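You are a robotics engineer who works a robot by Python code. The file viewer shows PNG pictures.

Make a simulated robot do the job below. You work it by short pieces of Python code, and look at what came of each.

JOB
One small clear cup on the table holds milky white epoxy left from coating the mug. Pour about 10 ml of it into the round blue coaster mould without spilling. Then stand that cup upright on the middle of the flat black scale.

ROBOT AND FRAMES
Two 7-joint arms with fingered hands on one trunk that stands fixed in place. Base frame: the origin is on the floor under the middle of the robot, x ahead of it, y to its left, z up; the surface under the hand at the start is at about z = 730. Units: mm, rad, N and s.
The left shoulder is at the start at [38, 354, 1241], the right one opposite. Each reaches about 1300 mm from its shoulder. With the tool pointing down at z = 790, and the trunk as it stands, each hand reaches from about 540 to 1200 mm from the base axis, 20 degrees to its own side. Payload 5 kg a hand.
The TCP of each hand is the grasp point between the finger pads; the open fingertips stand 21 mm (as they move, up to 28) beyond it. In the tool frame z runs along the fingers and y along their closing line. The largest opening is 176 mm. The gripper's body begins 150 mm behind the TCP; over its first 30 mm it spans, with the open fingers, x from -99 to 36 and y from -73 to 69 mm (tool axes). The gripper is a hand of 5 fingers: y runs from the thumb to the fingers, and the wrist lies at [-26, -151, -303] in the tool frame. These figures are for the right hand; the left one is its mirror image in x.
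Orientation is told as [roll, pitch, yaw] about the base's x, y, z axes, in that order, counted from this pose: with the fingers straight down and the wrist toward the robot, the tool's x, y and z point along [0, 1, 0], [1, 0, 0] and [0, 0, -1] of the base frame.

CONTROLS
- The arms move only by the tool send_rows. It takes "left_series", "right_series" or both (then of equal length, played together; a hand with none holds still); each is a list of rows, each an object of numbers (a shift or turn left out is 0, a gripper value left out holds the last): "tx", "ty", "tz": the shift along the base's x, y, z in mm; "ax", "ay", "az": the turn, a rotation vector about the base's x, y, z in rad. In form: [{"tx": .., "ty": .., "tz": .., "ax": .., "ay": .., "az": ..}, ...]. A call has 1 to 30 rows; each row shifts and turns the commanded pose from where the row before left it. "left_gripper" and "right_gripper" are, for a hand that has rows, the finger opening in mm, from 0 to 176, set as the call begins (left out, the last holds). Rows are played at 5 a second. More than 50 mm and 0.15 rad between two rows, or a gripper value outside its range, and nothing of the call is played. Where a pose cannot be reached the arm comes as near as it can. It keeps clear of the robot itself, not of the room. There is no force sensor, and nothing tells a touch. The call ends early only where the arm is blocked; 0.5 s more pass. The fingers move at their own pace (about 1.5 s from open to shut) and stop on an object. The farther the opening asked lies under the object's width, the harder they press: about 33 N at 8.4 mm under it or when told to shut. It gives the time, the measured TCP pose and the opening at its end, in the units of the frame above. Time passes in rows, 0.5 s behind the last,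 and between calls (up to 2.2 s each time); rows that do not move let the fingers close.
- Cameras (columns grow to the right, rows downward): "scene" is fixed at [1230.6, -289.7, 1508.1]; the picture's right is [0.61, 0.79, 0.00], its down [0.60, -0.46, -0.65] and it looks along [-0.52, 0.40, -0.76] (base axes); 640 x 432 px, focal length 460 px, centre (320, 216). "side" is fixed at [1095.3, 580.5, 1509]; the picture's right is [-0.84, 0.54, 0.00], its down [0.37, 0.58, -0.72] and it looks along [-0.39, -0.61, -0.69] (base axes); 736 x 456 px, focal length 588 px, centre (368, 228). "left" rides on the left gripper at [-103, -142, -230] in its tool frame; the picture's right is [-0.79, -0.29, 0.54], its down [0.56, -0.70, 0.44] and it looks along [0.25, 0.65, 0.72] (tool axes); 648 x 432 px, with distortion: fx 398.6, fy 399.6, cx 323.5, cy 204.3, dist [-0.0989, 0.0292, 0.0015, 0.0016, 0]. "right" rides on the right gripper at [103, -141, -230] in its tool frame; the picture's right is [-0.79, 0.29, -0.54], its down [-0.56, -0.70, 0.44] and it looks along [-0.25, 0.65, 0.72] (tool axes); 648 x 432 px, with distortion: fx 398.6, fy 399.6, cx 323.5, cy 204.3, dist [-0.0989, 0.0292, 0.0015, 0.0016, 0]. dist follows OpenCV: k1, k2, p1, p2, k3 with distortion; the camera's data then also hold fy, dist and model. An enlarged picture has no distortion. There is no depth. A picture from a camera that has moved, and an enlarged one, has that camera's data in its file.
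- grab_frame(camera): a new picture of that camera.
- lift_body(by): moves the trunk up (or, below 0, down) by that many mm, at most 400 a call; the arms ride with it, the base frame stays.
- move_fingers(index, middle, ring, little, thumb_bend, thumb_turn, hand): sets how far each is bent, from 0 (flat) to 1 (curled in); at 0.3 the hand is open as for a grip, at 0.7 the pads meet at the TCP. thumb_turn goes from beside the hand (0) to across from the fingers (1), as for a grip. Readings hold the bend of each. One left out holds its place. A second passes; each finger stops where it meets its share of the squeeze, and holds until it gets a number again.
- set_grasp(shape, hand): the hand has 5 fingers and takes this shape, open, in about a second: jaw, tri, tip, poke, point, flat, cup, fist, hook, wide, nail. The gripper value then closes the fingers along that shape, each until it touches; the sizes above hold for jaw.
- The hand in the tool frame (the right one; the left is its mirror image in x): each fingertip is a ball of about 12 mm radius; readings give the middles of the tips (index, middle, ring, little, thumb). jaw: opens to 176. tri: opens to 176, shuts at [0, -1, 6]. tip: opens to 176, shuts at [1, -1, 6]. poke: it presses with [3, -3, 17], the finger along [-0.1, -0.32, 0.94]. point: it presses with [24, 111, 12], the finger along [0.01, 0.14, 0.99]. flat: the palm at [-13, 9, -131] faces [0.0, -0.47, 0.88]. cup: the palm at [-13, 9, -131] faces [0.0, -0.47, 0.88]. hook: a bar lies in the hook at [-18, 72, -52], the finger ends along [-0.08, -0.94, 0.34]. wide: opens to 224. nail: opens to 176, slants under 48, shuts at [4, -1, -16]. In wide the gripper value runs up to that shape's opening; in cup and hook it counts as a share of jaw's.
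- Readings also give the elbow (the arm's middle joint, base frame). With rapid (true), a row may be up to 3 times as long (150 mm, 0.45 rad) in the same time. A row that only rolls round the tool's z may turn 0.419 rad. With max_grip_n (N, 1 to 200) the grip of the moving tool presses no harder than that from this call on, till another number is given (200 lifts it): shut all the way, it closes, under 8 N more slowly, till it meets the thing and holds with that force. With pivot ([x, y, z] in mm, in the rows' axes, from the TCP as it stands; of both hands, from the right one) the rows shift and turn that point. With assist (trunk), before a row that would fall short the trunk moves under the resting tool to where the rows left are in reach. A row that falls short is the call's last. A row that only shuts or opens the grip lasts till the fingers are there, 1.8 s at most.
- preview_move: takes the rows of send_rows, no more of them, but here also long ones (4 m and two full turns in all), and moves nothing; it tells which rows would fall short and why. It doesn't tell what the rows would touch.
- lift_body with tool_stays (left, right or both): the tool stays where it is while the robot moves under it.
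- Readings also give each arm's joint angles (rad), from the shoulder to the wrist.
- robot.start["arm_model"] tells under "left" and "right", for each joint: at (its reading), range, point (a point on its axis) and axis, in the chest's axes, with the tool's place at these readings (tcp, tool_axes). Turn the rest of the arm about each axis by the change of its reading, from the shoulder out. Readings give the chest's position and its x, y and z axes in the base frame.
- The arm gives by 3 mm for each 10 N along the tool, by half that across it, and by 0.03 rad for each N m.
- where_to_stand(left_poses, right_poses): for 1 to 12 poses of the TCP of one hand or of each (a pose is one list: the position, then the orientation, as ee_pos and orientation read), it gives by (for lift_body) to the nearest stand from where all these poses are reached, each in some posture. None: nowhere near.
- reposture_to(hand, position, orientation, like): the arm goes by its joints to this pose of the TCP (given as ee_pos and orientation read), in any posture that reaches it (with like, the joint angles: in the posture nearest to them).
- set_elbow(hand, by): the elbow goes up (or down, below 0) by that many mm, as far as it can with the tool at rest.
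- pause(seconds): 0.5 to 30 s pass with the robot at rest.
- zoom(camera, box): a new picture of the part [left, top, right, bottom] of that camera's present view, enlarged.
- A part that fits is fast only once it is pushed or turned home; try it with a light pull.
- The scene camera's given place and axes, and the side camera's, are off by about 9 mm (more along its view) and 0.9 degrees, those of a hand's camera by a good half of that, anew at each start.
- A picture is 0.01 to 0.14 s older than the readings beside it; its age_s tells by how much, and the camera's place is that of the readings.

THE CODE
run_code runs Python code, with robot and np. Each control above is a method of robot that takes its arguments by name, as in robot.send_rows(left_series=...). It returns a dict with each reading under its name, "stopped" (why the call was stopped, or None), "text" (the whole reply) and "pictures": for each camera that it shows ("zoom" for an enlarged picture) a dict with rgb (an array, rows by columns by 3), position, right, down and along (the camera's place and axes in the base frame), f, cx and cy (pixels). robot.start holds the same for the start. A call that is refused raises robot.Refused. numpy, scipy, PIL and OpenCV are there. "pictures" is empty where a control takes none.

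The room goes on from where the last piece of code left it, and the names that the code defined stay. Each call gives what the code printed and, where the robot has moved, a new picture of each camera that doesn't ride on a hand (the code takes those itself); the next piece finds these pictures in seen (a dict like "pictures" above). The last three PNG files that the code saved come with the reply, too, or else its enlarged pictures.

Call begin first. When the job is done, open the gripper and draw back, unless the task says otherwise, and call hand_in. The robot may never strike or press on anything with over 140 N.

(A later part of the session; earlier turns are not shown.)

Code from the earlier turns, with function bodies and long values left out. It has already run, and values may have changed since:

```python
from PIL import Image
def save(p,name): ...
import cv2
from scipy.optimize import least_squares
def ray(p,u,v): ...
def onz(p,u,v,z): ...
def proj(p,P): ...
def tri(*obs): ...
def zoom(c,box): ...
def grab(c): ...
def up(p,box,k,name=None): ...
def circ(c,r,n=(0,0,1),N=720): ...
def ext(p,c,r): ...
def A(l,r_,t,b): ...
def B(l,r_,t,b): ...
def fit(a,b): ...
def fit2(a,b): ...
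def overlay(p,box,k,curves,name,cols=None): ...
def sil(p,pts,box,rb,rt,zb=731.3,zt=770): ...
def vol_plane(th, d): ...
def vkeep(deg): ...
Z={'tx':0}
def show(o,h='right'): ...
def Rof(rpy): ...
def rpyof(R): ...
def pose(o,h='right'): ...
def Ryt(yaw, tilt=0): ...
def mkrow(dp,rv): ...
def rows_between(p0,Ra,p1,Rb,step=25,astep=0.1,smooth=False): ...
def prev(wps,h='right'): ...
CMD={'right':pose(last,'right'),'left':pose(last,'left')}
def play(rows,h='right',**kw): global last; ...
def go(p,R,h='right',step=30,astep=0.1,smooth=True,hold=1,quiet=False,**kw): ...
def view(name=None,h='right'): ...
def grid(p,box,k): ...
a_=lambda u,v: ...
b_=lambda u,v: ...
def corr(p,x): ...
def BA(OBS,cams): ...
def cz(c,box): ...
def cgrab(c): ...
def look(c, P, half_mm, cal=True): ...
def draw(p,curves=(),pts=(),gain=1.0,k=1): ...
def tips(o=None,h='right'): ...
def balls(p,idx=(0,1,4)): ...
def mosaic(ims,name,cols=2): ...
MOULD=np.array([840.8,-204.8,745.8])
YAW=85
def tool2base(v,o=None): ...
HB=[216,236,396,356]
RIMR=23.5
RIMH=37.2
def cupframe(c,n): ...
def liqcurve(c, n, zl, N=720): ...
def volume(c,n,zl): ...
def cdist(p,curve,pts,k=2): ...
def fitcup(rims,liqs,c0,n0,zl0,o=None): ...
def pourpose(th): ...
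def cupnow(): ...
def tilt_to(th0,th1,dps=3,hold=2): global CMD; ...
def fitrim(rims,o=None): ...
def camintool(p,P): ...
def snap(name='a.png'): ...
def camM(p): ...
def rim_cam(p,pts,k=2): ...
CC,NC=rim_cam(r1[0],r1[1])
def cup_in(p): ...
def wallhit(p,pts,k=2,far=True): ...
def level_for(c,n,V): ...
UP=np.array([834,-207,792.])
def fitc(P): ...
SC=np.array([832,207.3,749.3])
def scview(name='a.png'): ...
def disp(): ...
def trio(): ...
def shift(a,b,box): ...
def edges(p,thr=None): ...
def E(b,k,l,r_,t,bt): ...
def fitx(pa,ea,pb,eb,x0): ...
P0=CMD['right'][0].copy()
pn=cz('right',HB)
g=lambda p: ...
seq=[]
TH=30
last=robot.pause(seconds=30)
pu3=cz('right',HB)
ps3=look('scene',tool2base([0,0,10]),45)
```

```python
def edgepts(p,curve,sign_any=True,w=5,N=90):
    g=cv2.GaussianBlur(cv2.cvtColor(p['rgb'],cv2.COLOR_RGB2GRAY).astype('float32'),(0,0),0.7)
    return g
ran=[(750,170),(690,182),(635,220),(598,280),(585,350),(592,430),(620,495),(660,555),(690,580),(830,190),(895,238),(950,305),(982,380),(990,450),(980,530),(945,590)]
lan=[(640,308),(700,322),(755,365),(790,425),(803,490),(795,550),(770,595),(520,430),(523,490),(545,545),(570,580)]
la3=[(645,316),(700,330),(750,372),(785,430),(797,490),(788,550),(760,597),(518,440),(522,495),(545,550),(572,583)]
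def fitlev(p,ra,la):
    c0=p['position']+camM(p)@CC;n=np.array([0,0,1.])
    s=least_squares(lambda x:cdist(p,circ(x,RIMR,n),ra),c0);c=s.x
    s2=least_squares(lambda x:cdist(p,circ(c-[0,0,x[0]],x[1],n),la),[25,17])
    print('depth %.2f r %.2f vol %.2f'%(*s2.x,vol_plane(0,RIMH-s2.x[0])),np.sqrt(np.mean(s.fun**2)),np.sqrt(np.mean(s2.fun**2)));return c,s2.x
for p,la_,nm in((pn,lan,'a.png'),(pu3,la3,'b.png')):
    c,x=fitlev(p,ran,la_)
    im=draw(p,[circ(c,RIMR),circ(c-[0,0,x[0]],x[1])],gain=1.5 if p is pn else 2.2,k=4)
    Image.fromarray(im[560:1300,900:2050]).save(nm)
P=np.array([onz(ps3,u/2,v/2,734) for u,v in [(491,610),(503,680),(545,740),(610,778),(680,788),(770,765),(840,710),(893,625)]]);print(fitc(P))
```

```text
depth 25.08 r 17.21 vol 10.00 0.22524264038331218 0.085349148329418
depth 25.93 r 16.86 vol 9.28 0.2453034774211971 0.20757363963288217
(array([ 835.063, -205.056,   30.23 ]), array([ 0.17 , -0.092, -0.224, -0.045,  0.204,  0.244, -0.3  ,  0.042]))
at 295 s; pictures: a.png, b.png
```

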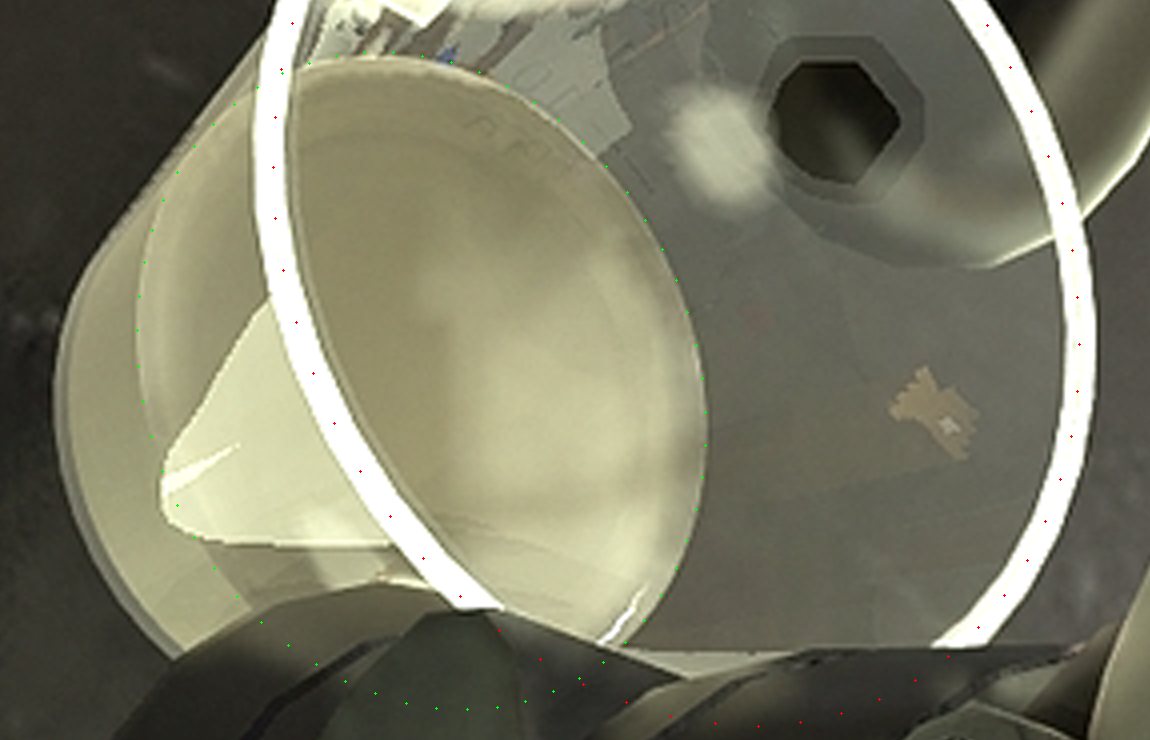

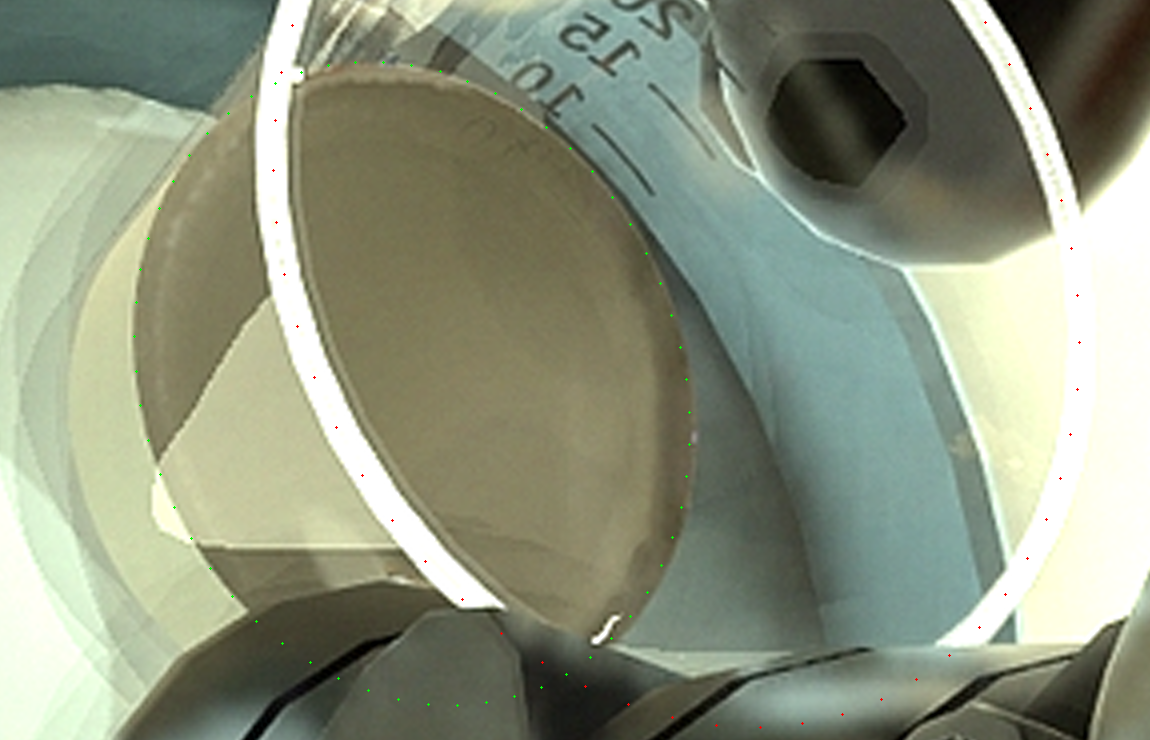

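```python
p,R=pourpose(30);go(p,R,step=4,astep=0.04,hold=1);TH=30
tilt_to(TH,58,dps=6,hold=1);TH=58
tilt_to(TH,66,dps=2.5,hold=1);TH=66
seq=[]
for i in range(4):
    seq.append(draw(cz('right',[196,226,391,356]),gain=1.4));print(last['time_s'])
    last=robot.pause(seconds=1.2)
mosaic(seq,'c.png');print(last['right_orientation'])
tilt_to(TH,30,dps=6,hold=10);TH=30
go(UP,Ryt(YAW,0),step=4,astep=0.04,hold=5)
last=robot.pause(seconds=30)
pu4=cz('right',HB);ps4=look('scene',tool2base([0,0,10]),45)
Image.fromarray(draw(pu4,gain=1.6,k=2)).save('a.png');Image.fromarray(draw(ps4,gain=1.4,k=2)).save('b.png')
```

```text
t 298.8 pos [ 857.1 -206.1  794. ] err [0.338 3.015 2.262] rot err deg [ 0.497 -0.239  0.083] gap 35.0
307.8
309.4
310.6
311.9
[-1.152, -0.003, 1.484]
t 326.9 pos [ 833.3 -204.1  792.1] err [-0.7  2.9  0.1] rot err deg [ 0.151 -0.243 -0.145] gap 35.0
at 357 s; pictures: scene, side, c.png, a.png, b.png
```

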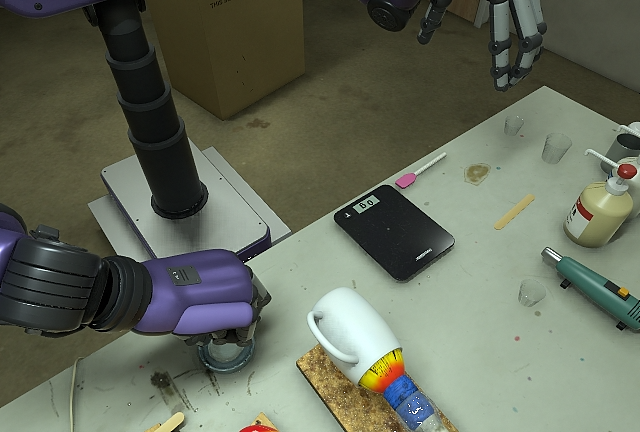

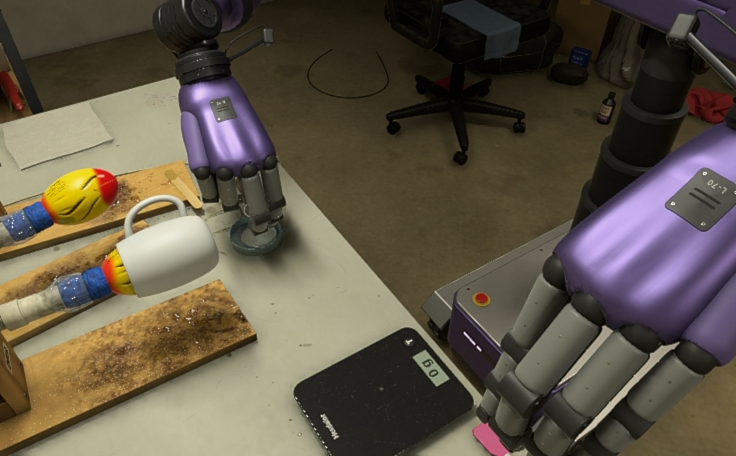

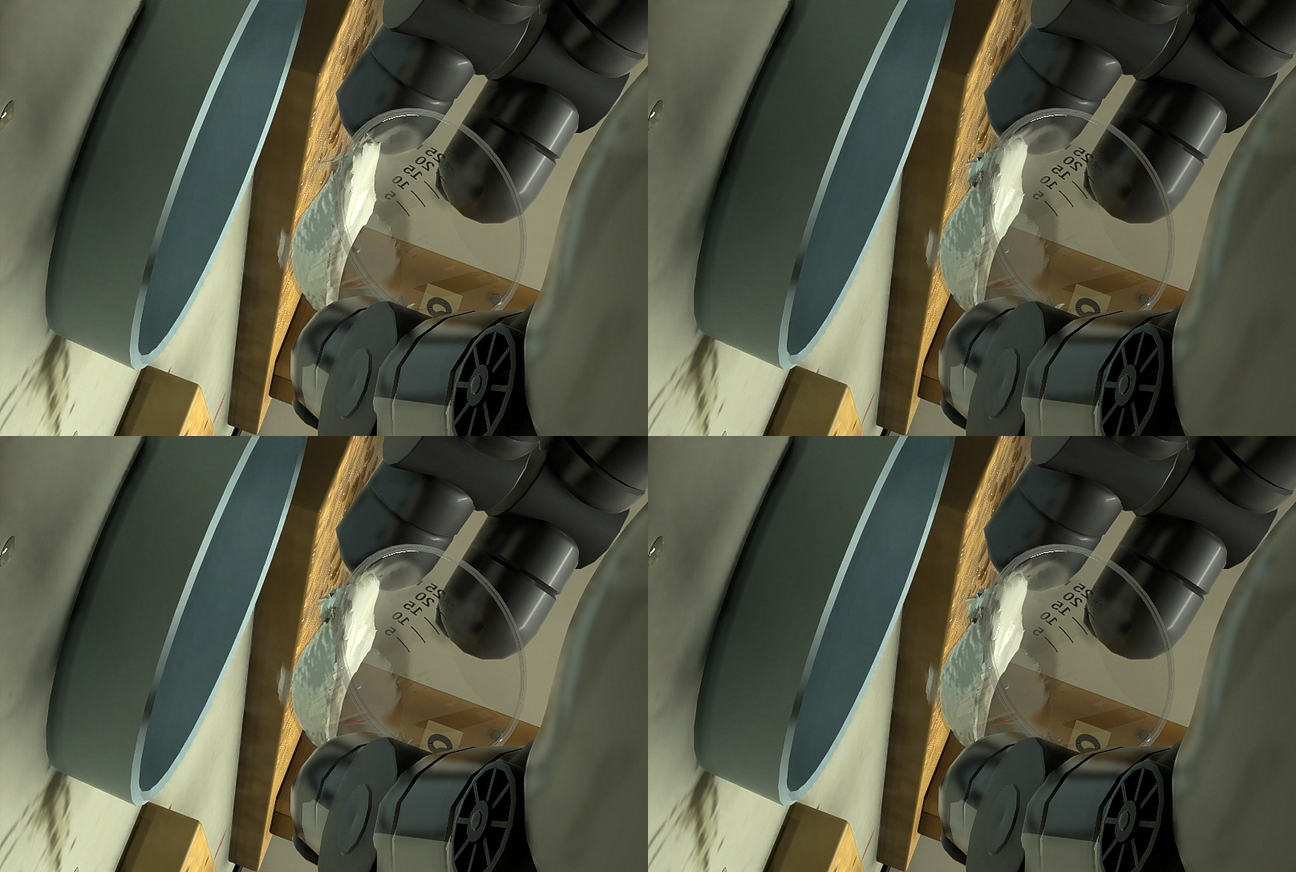

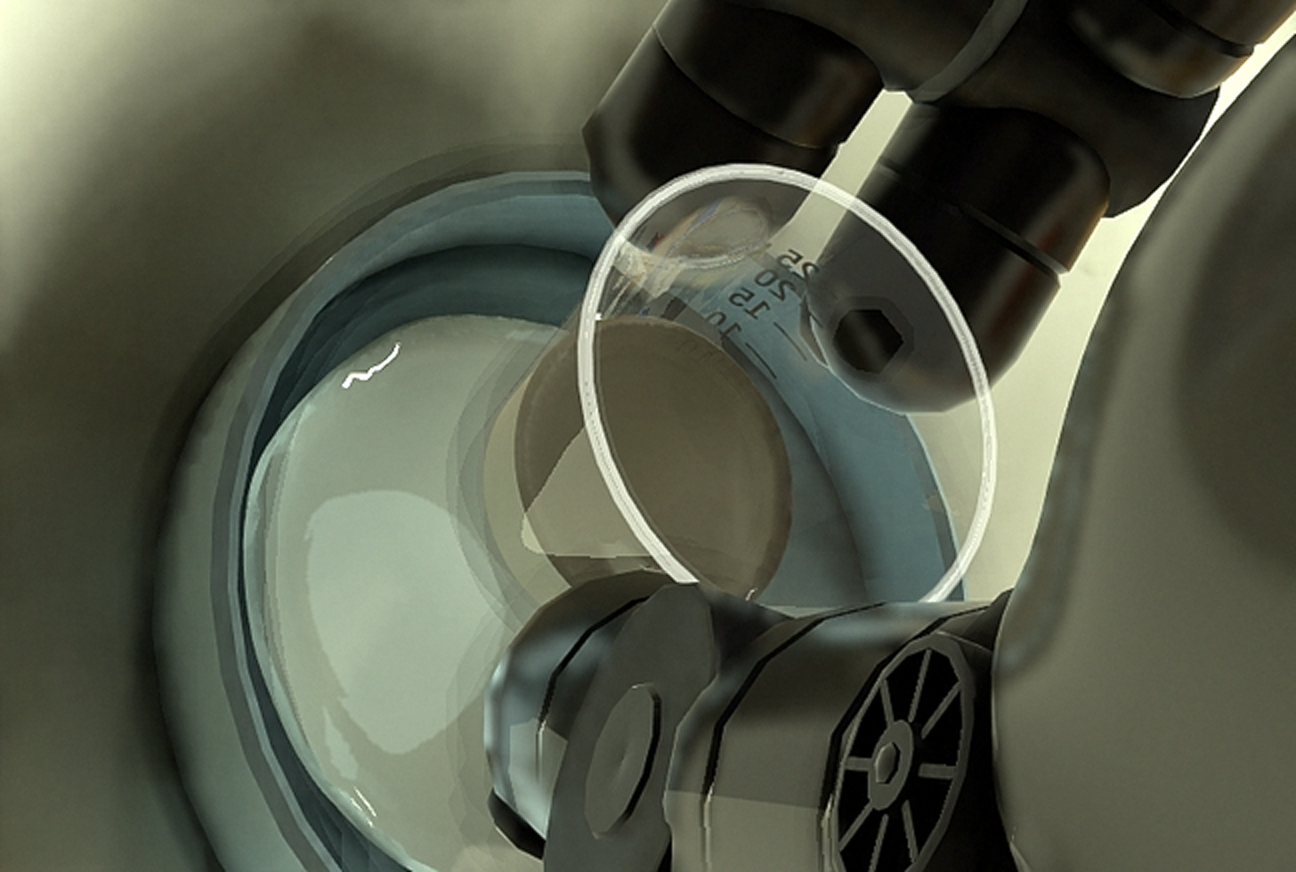

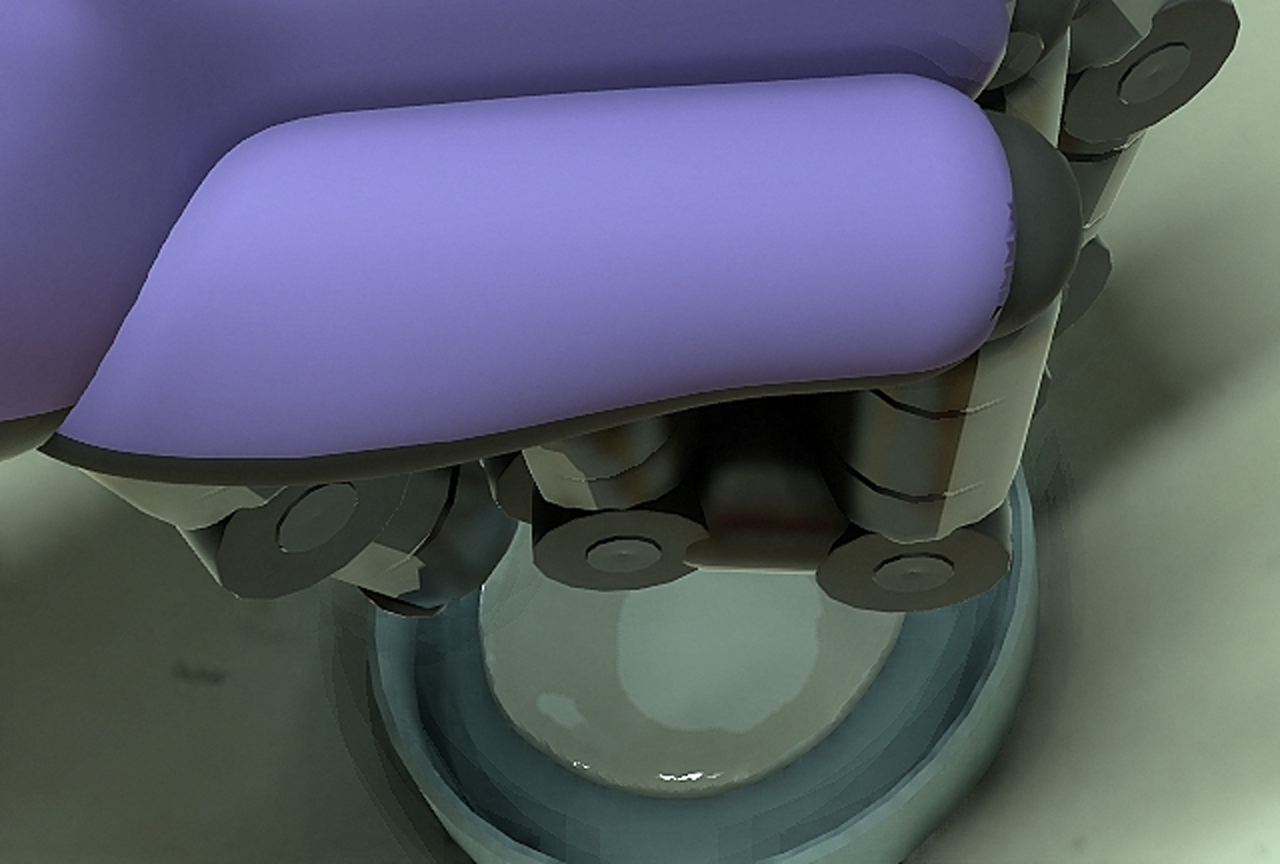

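```python
la4=[(645,319),(700,336),(748,376),(780,432),(791,490),(783,550),(757,597),(515,440),(519,495),(543,550),(570,585)]
fitlev(pu4,ran,la4)
P=np.array([onz(ps4,u/2,v/2,734) for u,v in [(479,610),(492,685),(540,750),(610,788),(680,798),(770,773),(845,708),(902,620)]]);print(fitc(P))
last=robot.pause(seconds=15)
go([790,-205,818],Ryt(YAW),step=10,hold=0)
go([785,110,822],Ryt(YAW),step=18,hold=0)
PL=P0+[-0.5,2.8,0]
go(PL+[0,0,25],Ryt(YAW),step=12,hold=2)
go(PL+[0,0,5],Ryt(YAW),step=4,hold=4)
go(PL+[0,0,1],Ryt(YAW),step=2,hold=6);show(last)
A1=trio()
mosaic([draw(disp(),gain=1.5),draw(A1[1],gain=1.5),draw(A1[2],gain=1.8),draw(A1[0],gain=1.5)],'a.png')
```

```text
depth 26.60 r 16.72 vol 8.59 0.23142042869324891 0.1562788127022232
(array([ 835.344, -204.74 ,   31.632]), array([ 0.156, -0.121, -0.299, -0.053,  0.481,  0.336, -0.834,  0.333]))
t 373.8 pos [ 786.6 -203.5  818.2] err [-3.4  1.5  0.2] rot err deg [ 0.01   0.114 -0.088] gap 35.0
t 379.8 pos [783.9 114.3 824.1] err [-1.1  4.3  2.1] rot err deg [ 0.109 -0.067 -0.202] gap 35.0
t 383.1 pos [831.5 207.4 806.1] err [-1.569  3.794  1.2  ] rot err deg [ 0.067  0.109 -0.259] gap 35.0
t 385.7 pos [832.6 208.5 785.8] err [-0.469  4.894  0.9  ] rot err deg [ 0.176  0.042 -0.088] gap 35.0
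t 387.7 pos [830.  207.7 781.3] err [-3.069  4.094  0.4  ] rot err deg [ 0.176  0.042 -0.088] gap 35.0
None 387.7 [830.0, 207.7, 781.3] [0.001, -0.003, 1.482] gap 35.0 [0.63, 0.63, 1.0, 1.0, 0.62, 1.0] [[15.1, 28.4, 5.9], [-14.6, 28.4, 8.1], [-43.4, -9.5, -112.1], [-65.5, -9.2, -121.0], [0.4, -31.3, 4.6]]
at 388 s; pictures: scene, side, a.png
```

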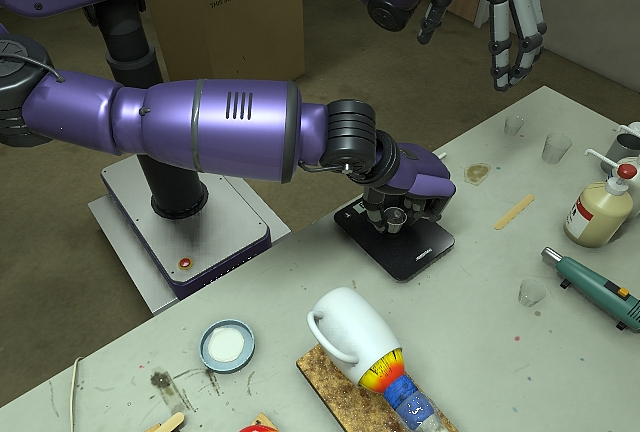

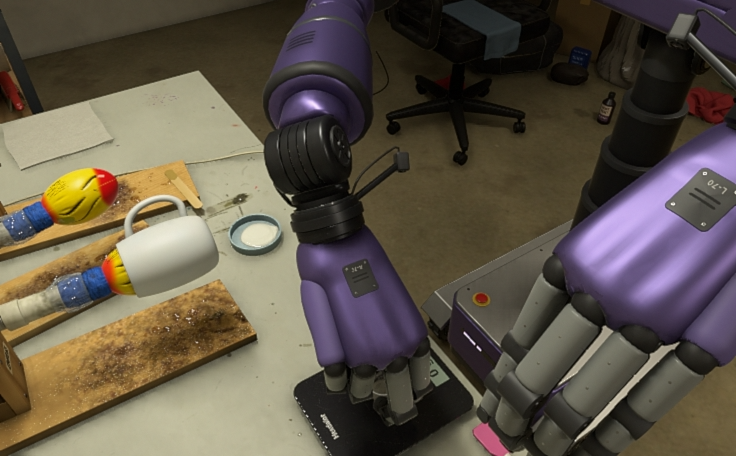

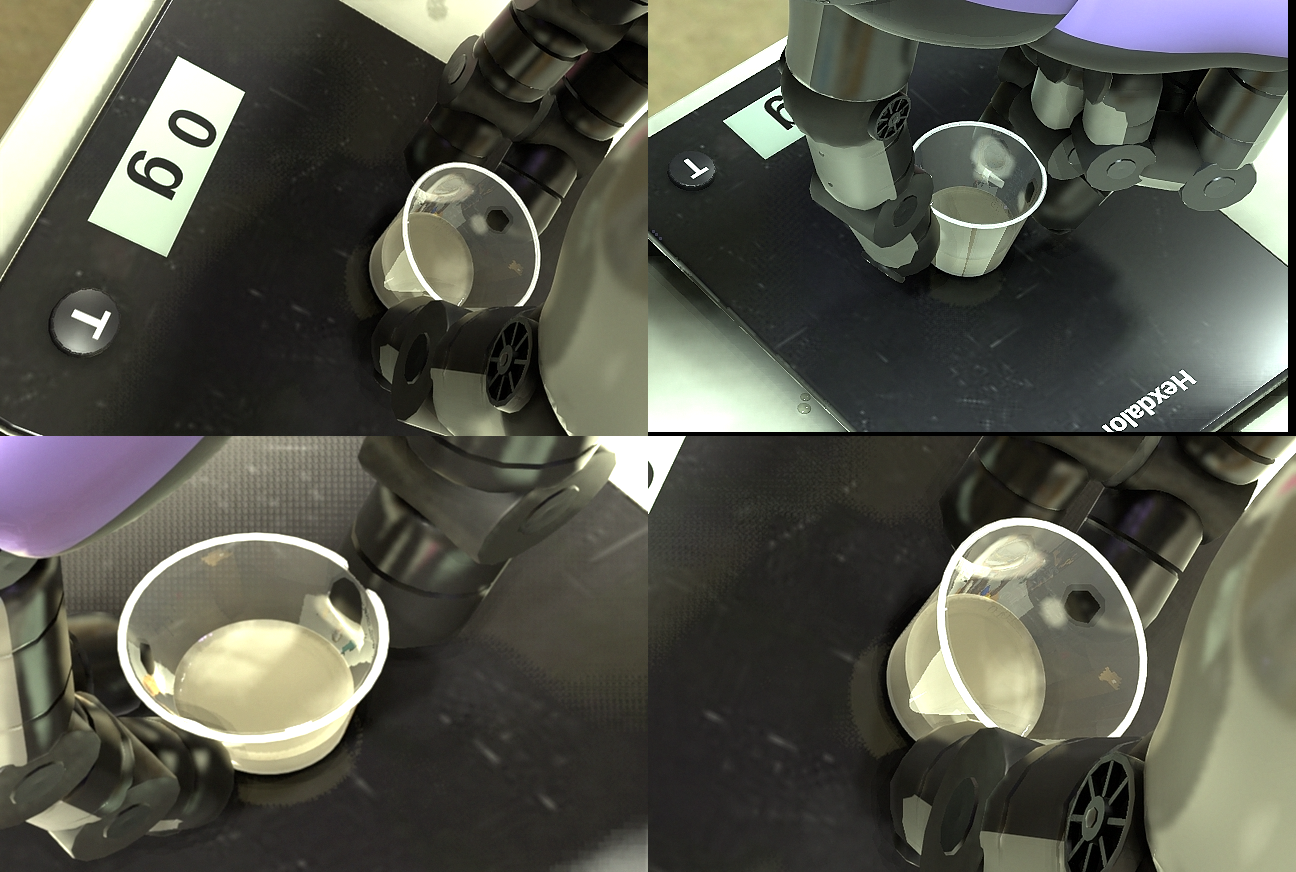

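```python
def dpatch():
    p=cz('side',[405,345,460,395]) if False else disp()
    return p
def dsig(p):
    g=cv2.cvtColor(p['rgb'],cv2.COLOR_RGB2GRAY)[40:270,70:270];m=(g>0.6*np.percentile(g,90)).astype('uint8')
    n_,lab,st,_=cv2.connectedComponentsWithStats(m);k=lab[150,0] ;i=max(range(1,n_),key=lambda i:st[i,4] if st[i,0]>3 else 0)
    mm=(lab==i).astype('uint8');h=cv2.convexHull(cv2.findNonZero(mm));return cv2.contourArea(h)-mm.sum()
s0=dsig(disp());seq=[]
for dz in (0,-1,-2,-3):
    go(PL+[0,0,dz],Ryt(YAW),step=2,hold=6);p=disp();seq.append(draw(p,gain=1.5));s=dsig(p);print(dz,s0,s)
    if s>s0*1.15: break
mosaic(seq,'a.png')
```

```text
t 389.2 pos [830.1 207.6 781.3] err [-2.969  3.994  1.4  ] rot err deg [ 0.176  0.042 -0.088] gap 35.0
0 2818.0 2815.0
t 390.7 pos [830.5 208.4 778.9] err [-2.569  4.794  0.   ] rot err deg [ 0.176  0.042 -0.088] gap 35.0
-1 2818.0 2826.0
t 392.2 pos [830.7 208.7 778.5] err [-2.369  5.094  0.6  ] rot err deg [ 0.176  0.042 -0.088] gap 35.0
-2 2818.0 3737.5
at 392 s; pictures: scene, side, a.png
```

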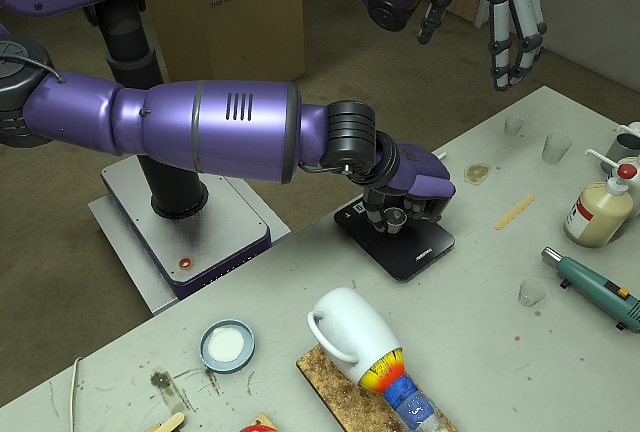

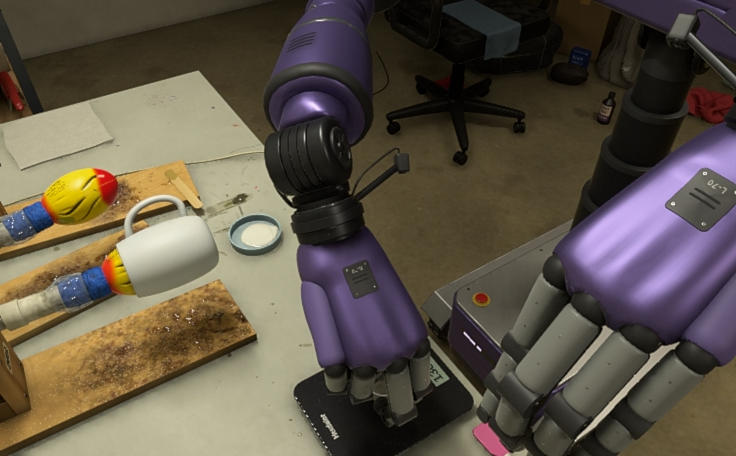

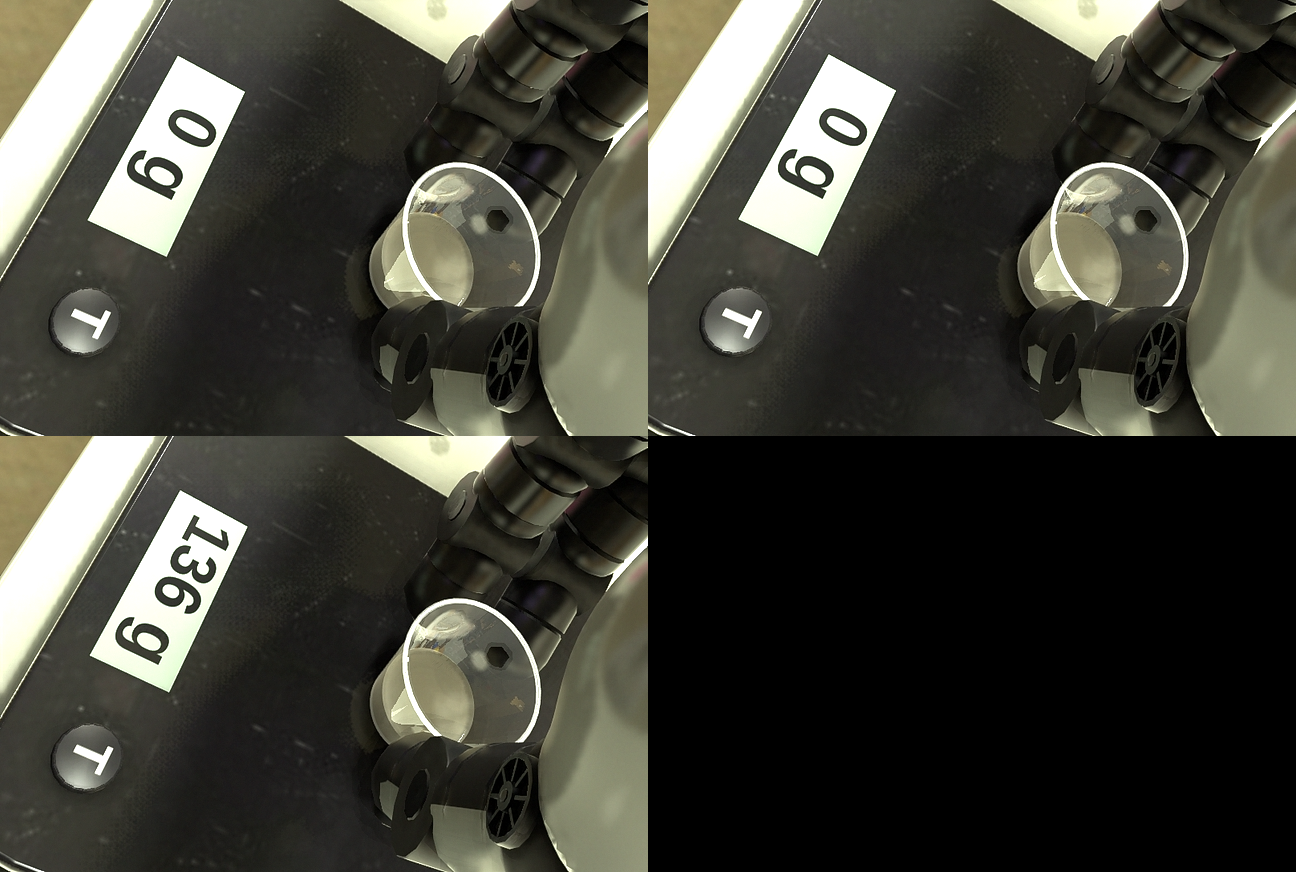

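```python
o=play([Z]*5,right_gripper=44)
o=play([Z]*5,right_gripper=72);show(o)
p0=CMD['right'][0]
go(p0+[0,0,50],Ryt(YAW),step=10,hold=0)
go(p0+[0,0,150],Ryt(YAW),step=25,hold=0)
go([720,-60,980],Ryt(50),step=30,hold=0)
go([720,-380,1000],Ryt(10),step=30,hold=3,right_gripper=176)
last=robot.pause(seconds=10)
f1=look('scene',SC+[0,0,18],30);f2=look('side',SC+[0,0,18],30)
b2=(253,80,483,330);b1=(230,120,410,310)
mosaic([np.array(up(f2,b2,4)),np.array(up(f1,b1,5))],'a.png')
g_=[look('scene',SC,130),look('side',SC,130),look('scene',MOULD,80),look('side',MOULD,80)]
mosaic([draw(g_[0],[circ(SC,15.4)],gain=1.3),draw(g_[1],[circ(SC,15.4)],gain=1.3),draw(g_[2],gain=1.1),draw(g_[3],gain=1.1)],'b.png')
mosaic([draw(look('scene',[790,-30,730],130)),draw(look('side',[790,-30,730],130))],'c.png')
g=g_[2];m=((g['rgb'][...,1].astype(int)-g['rgb'][...,2]>3)&(g['rgb'][...,1]>150)).astype('uint8')
n_,lab=cv2.connectedComponents(m);mm=(lab==lab[220,315]).astype('uint8');cn=max(cv2.findContours(mm,cv2.RETR_EXTERNAL,cv2.CHAIN_APPROX_NONE)[0],key=len)[:,0]
P=np.array([onz(g,u+.5,v+.5,734)[:2] for u,v in cn],'float32');print('puddle area mm2',cv2.contourArea(P))
```

```text
None 395.6 [831.5, 208.4, 778.9] [0.001, -0.003, 1.482] gap 70.6 [0.54, 0.54, 0.95, 0.96, 0.55, 1.0] [[15.1, 47.1, 6.6], [-15.4, 48.8, 6.8], [-42.7, -13.1, -97.6], [-64.2, -14.1, -108.4], [-0.1, -49.7, 5.1]]
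t 397.7 pos [831.3 207.2 827.4] err [-1.769  3.594 -0.5  ] rot err deg [ 0.124  0.104 -0.202] gap 70.7
t 399.4 pos [831.4 206.7 927.6] err [-1.669  3.094 -0.3  ] rot err deg [ 0.181  0.099 -0.202] gap 70.7
t 402.9 pos [718.7 -55.8 979.6] err [-1.3  4.2 -0.4] rot err deg [ 0.447 -0.002 -0.037] gap 70.9
t 407.0 pos [ 717.9 -376.3  999.7] err [-2.1  3.7 -0.3] rot err deg [ 0.216  0.096 -0.031] gap 169.6
puddle area mm2 3345.958438890986
at 419 s; pictures: scene, side, a.png, b.png, c.png
```

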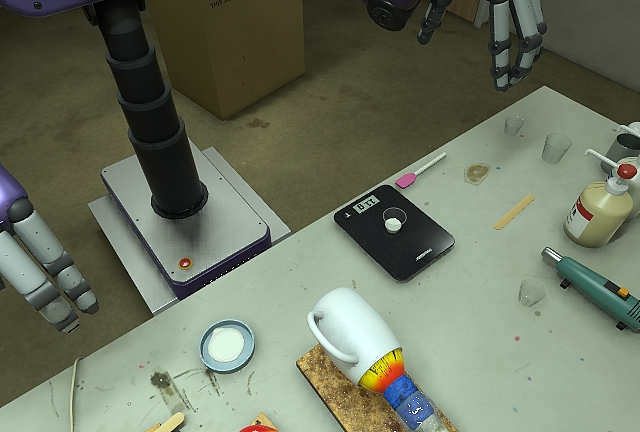

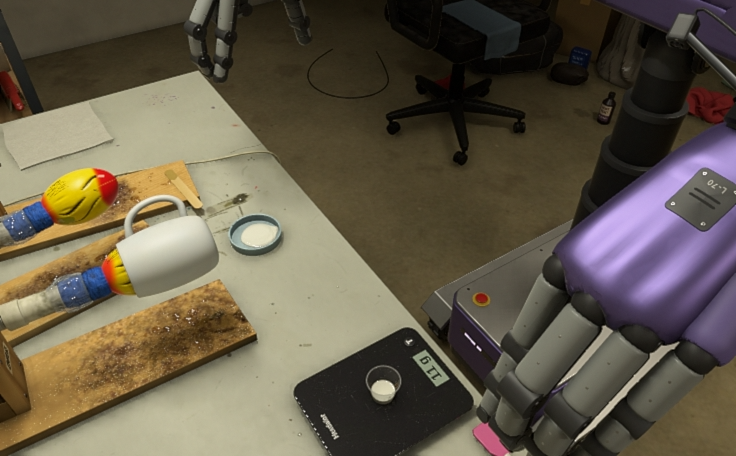

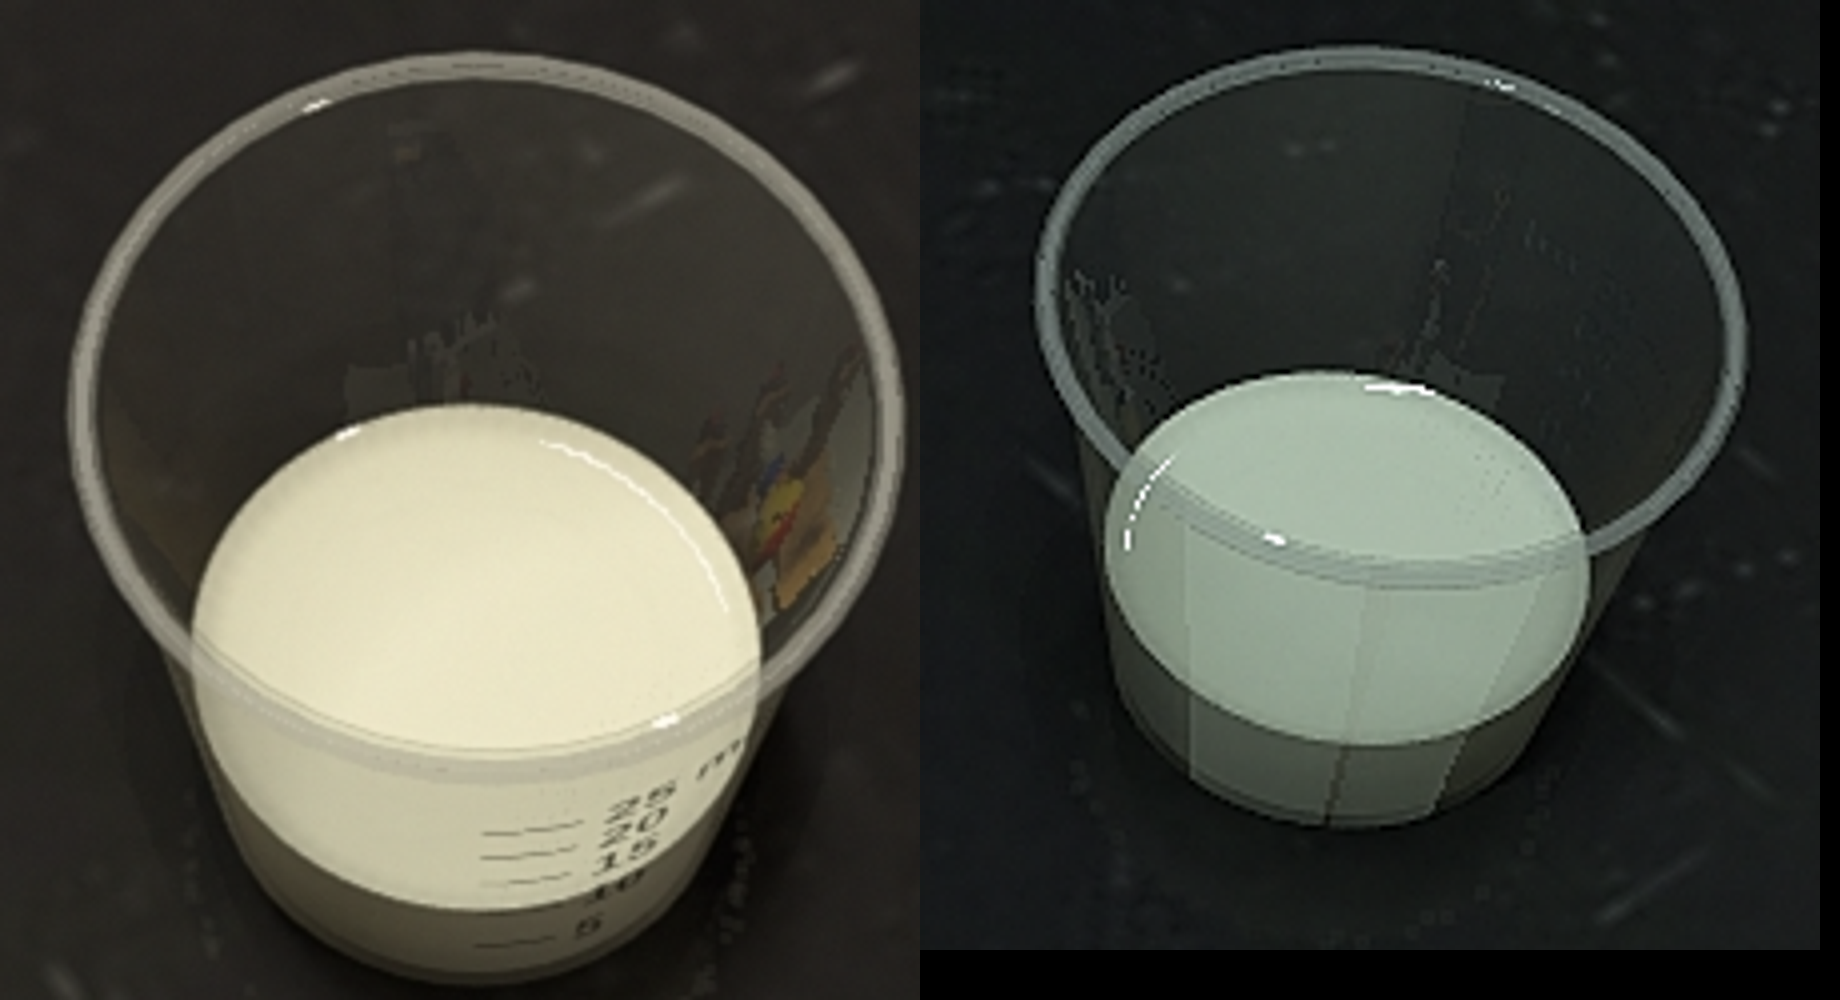

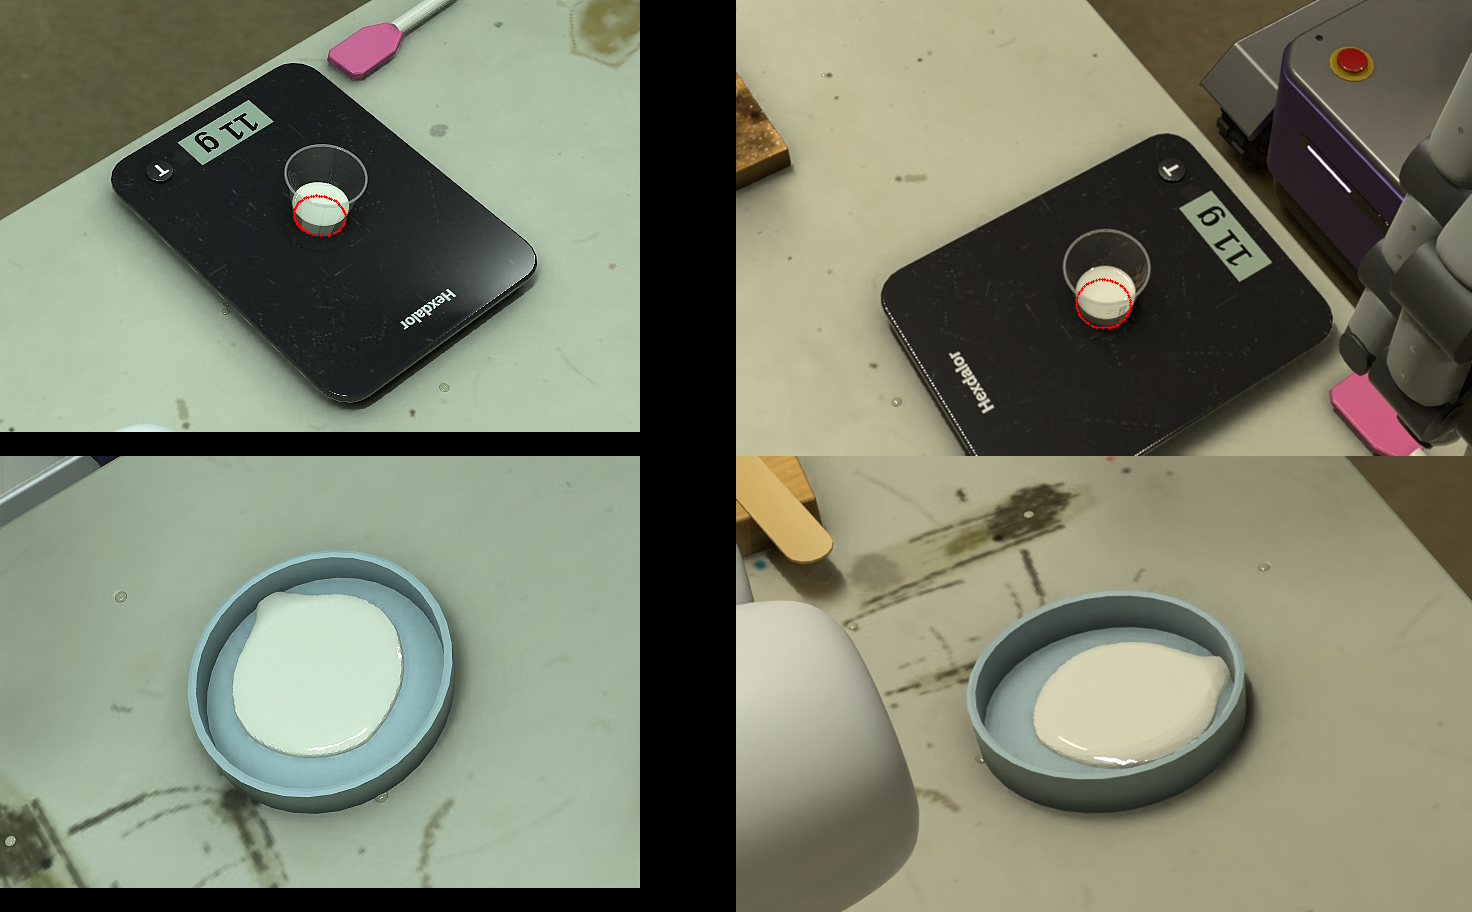

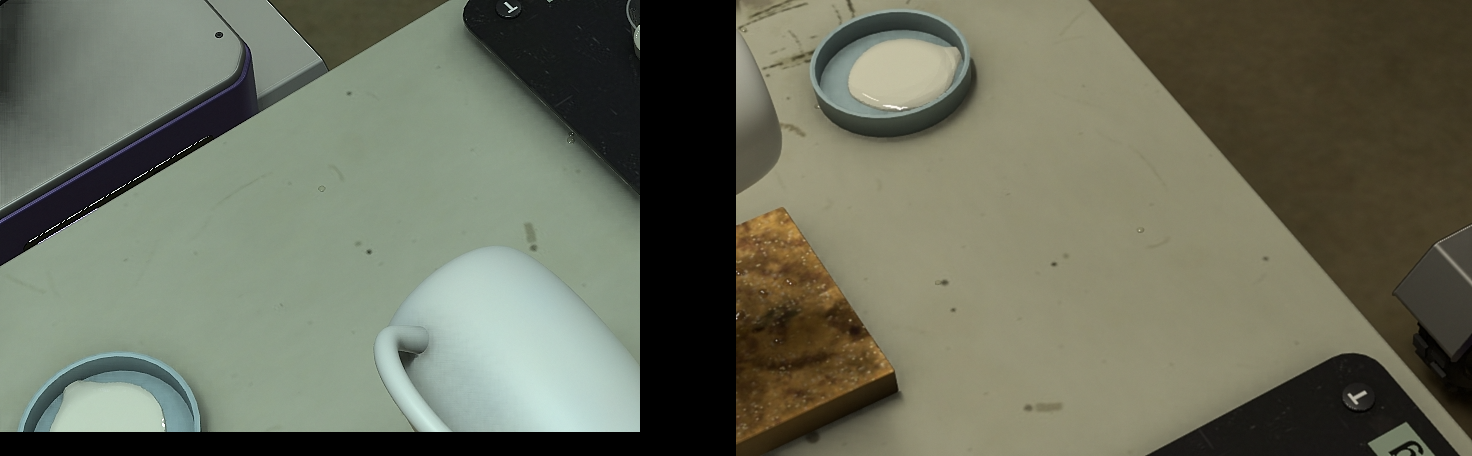

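```python
rim2=fitx(f2,E(b2,4,68,905,51,777),f1,E(b1,5,1035-920,1748-920,45,589),[832,207,787,24]);liq2=fitx(f2,E(b2,4,192,762,404,911),f1,E(b1,5,1105-920,1591-920,370,745),[832,207,760,17])
print(*rim2);print(*liq2);d=rim2[0][2]-liq2[0][2];v=vol_plane(0,RIMH-d);print('left',v,'poured',18.64-v,'offset from the middle',rim2[0][:2]-SC[:2])
```

```text
[830.776 207.066 786.488  24.236] [-0.804 -0.968  0.109  1.646 -0.984 -1.559 -0.59  -2.155]
[830.869 207.221 760.102  16.921] [-0.841 -0.527  0.65   0.725 -0.919 -1.043 -0.772 -1.352]
left 8.817140681890914 poured 9.822859318109087 offset from the middle [-1.224 -0.234]
at 419 s; pictures: none, as the robot has not moved
```

Request:
hand_in()

```text
Handed in.
```

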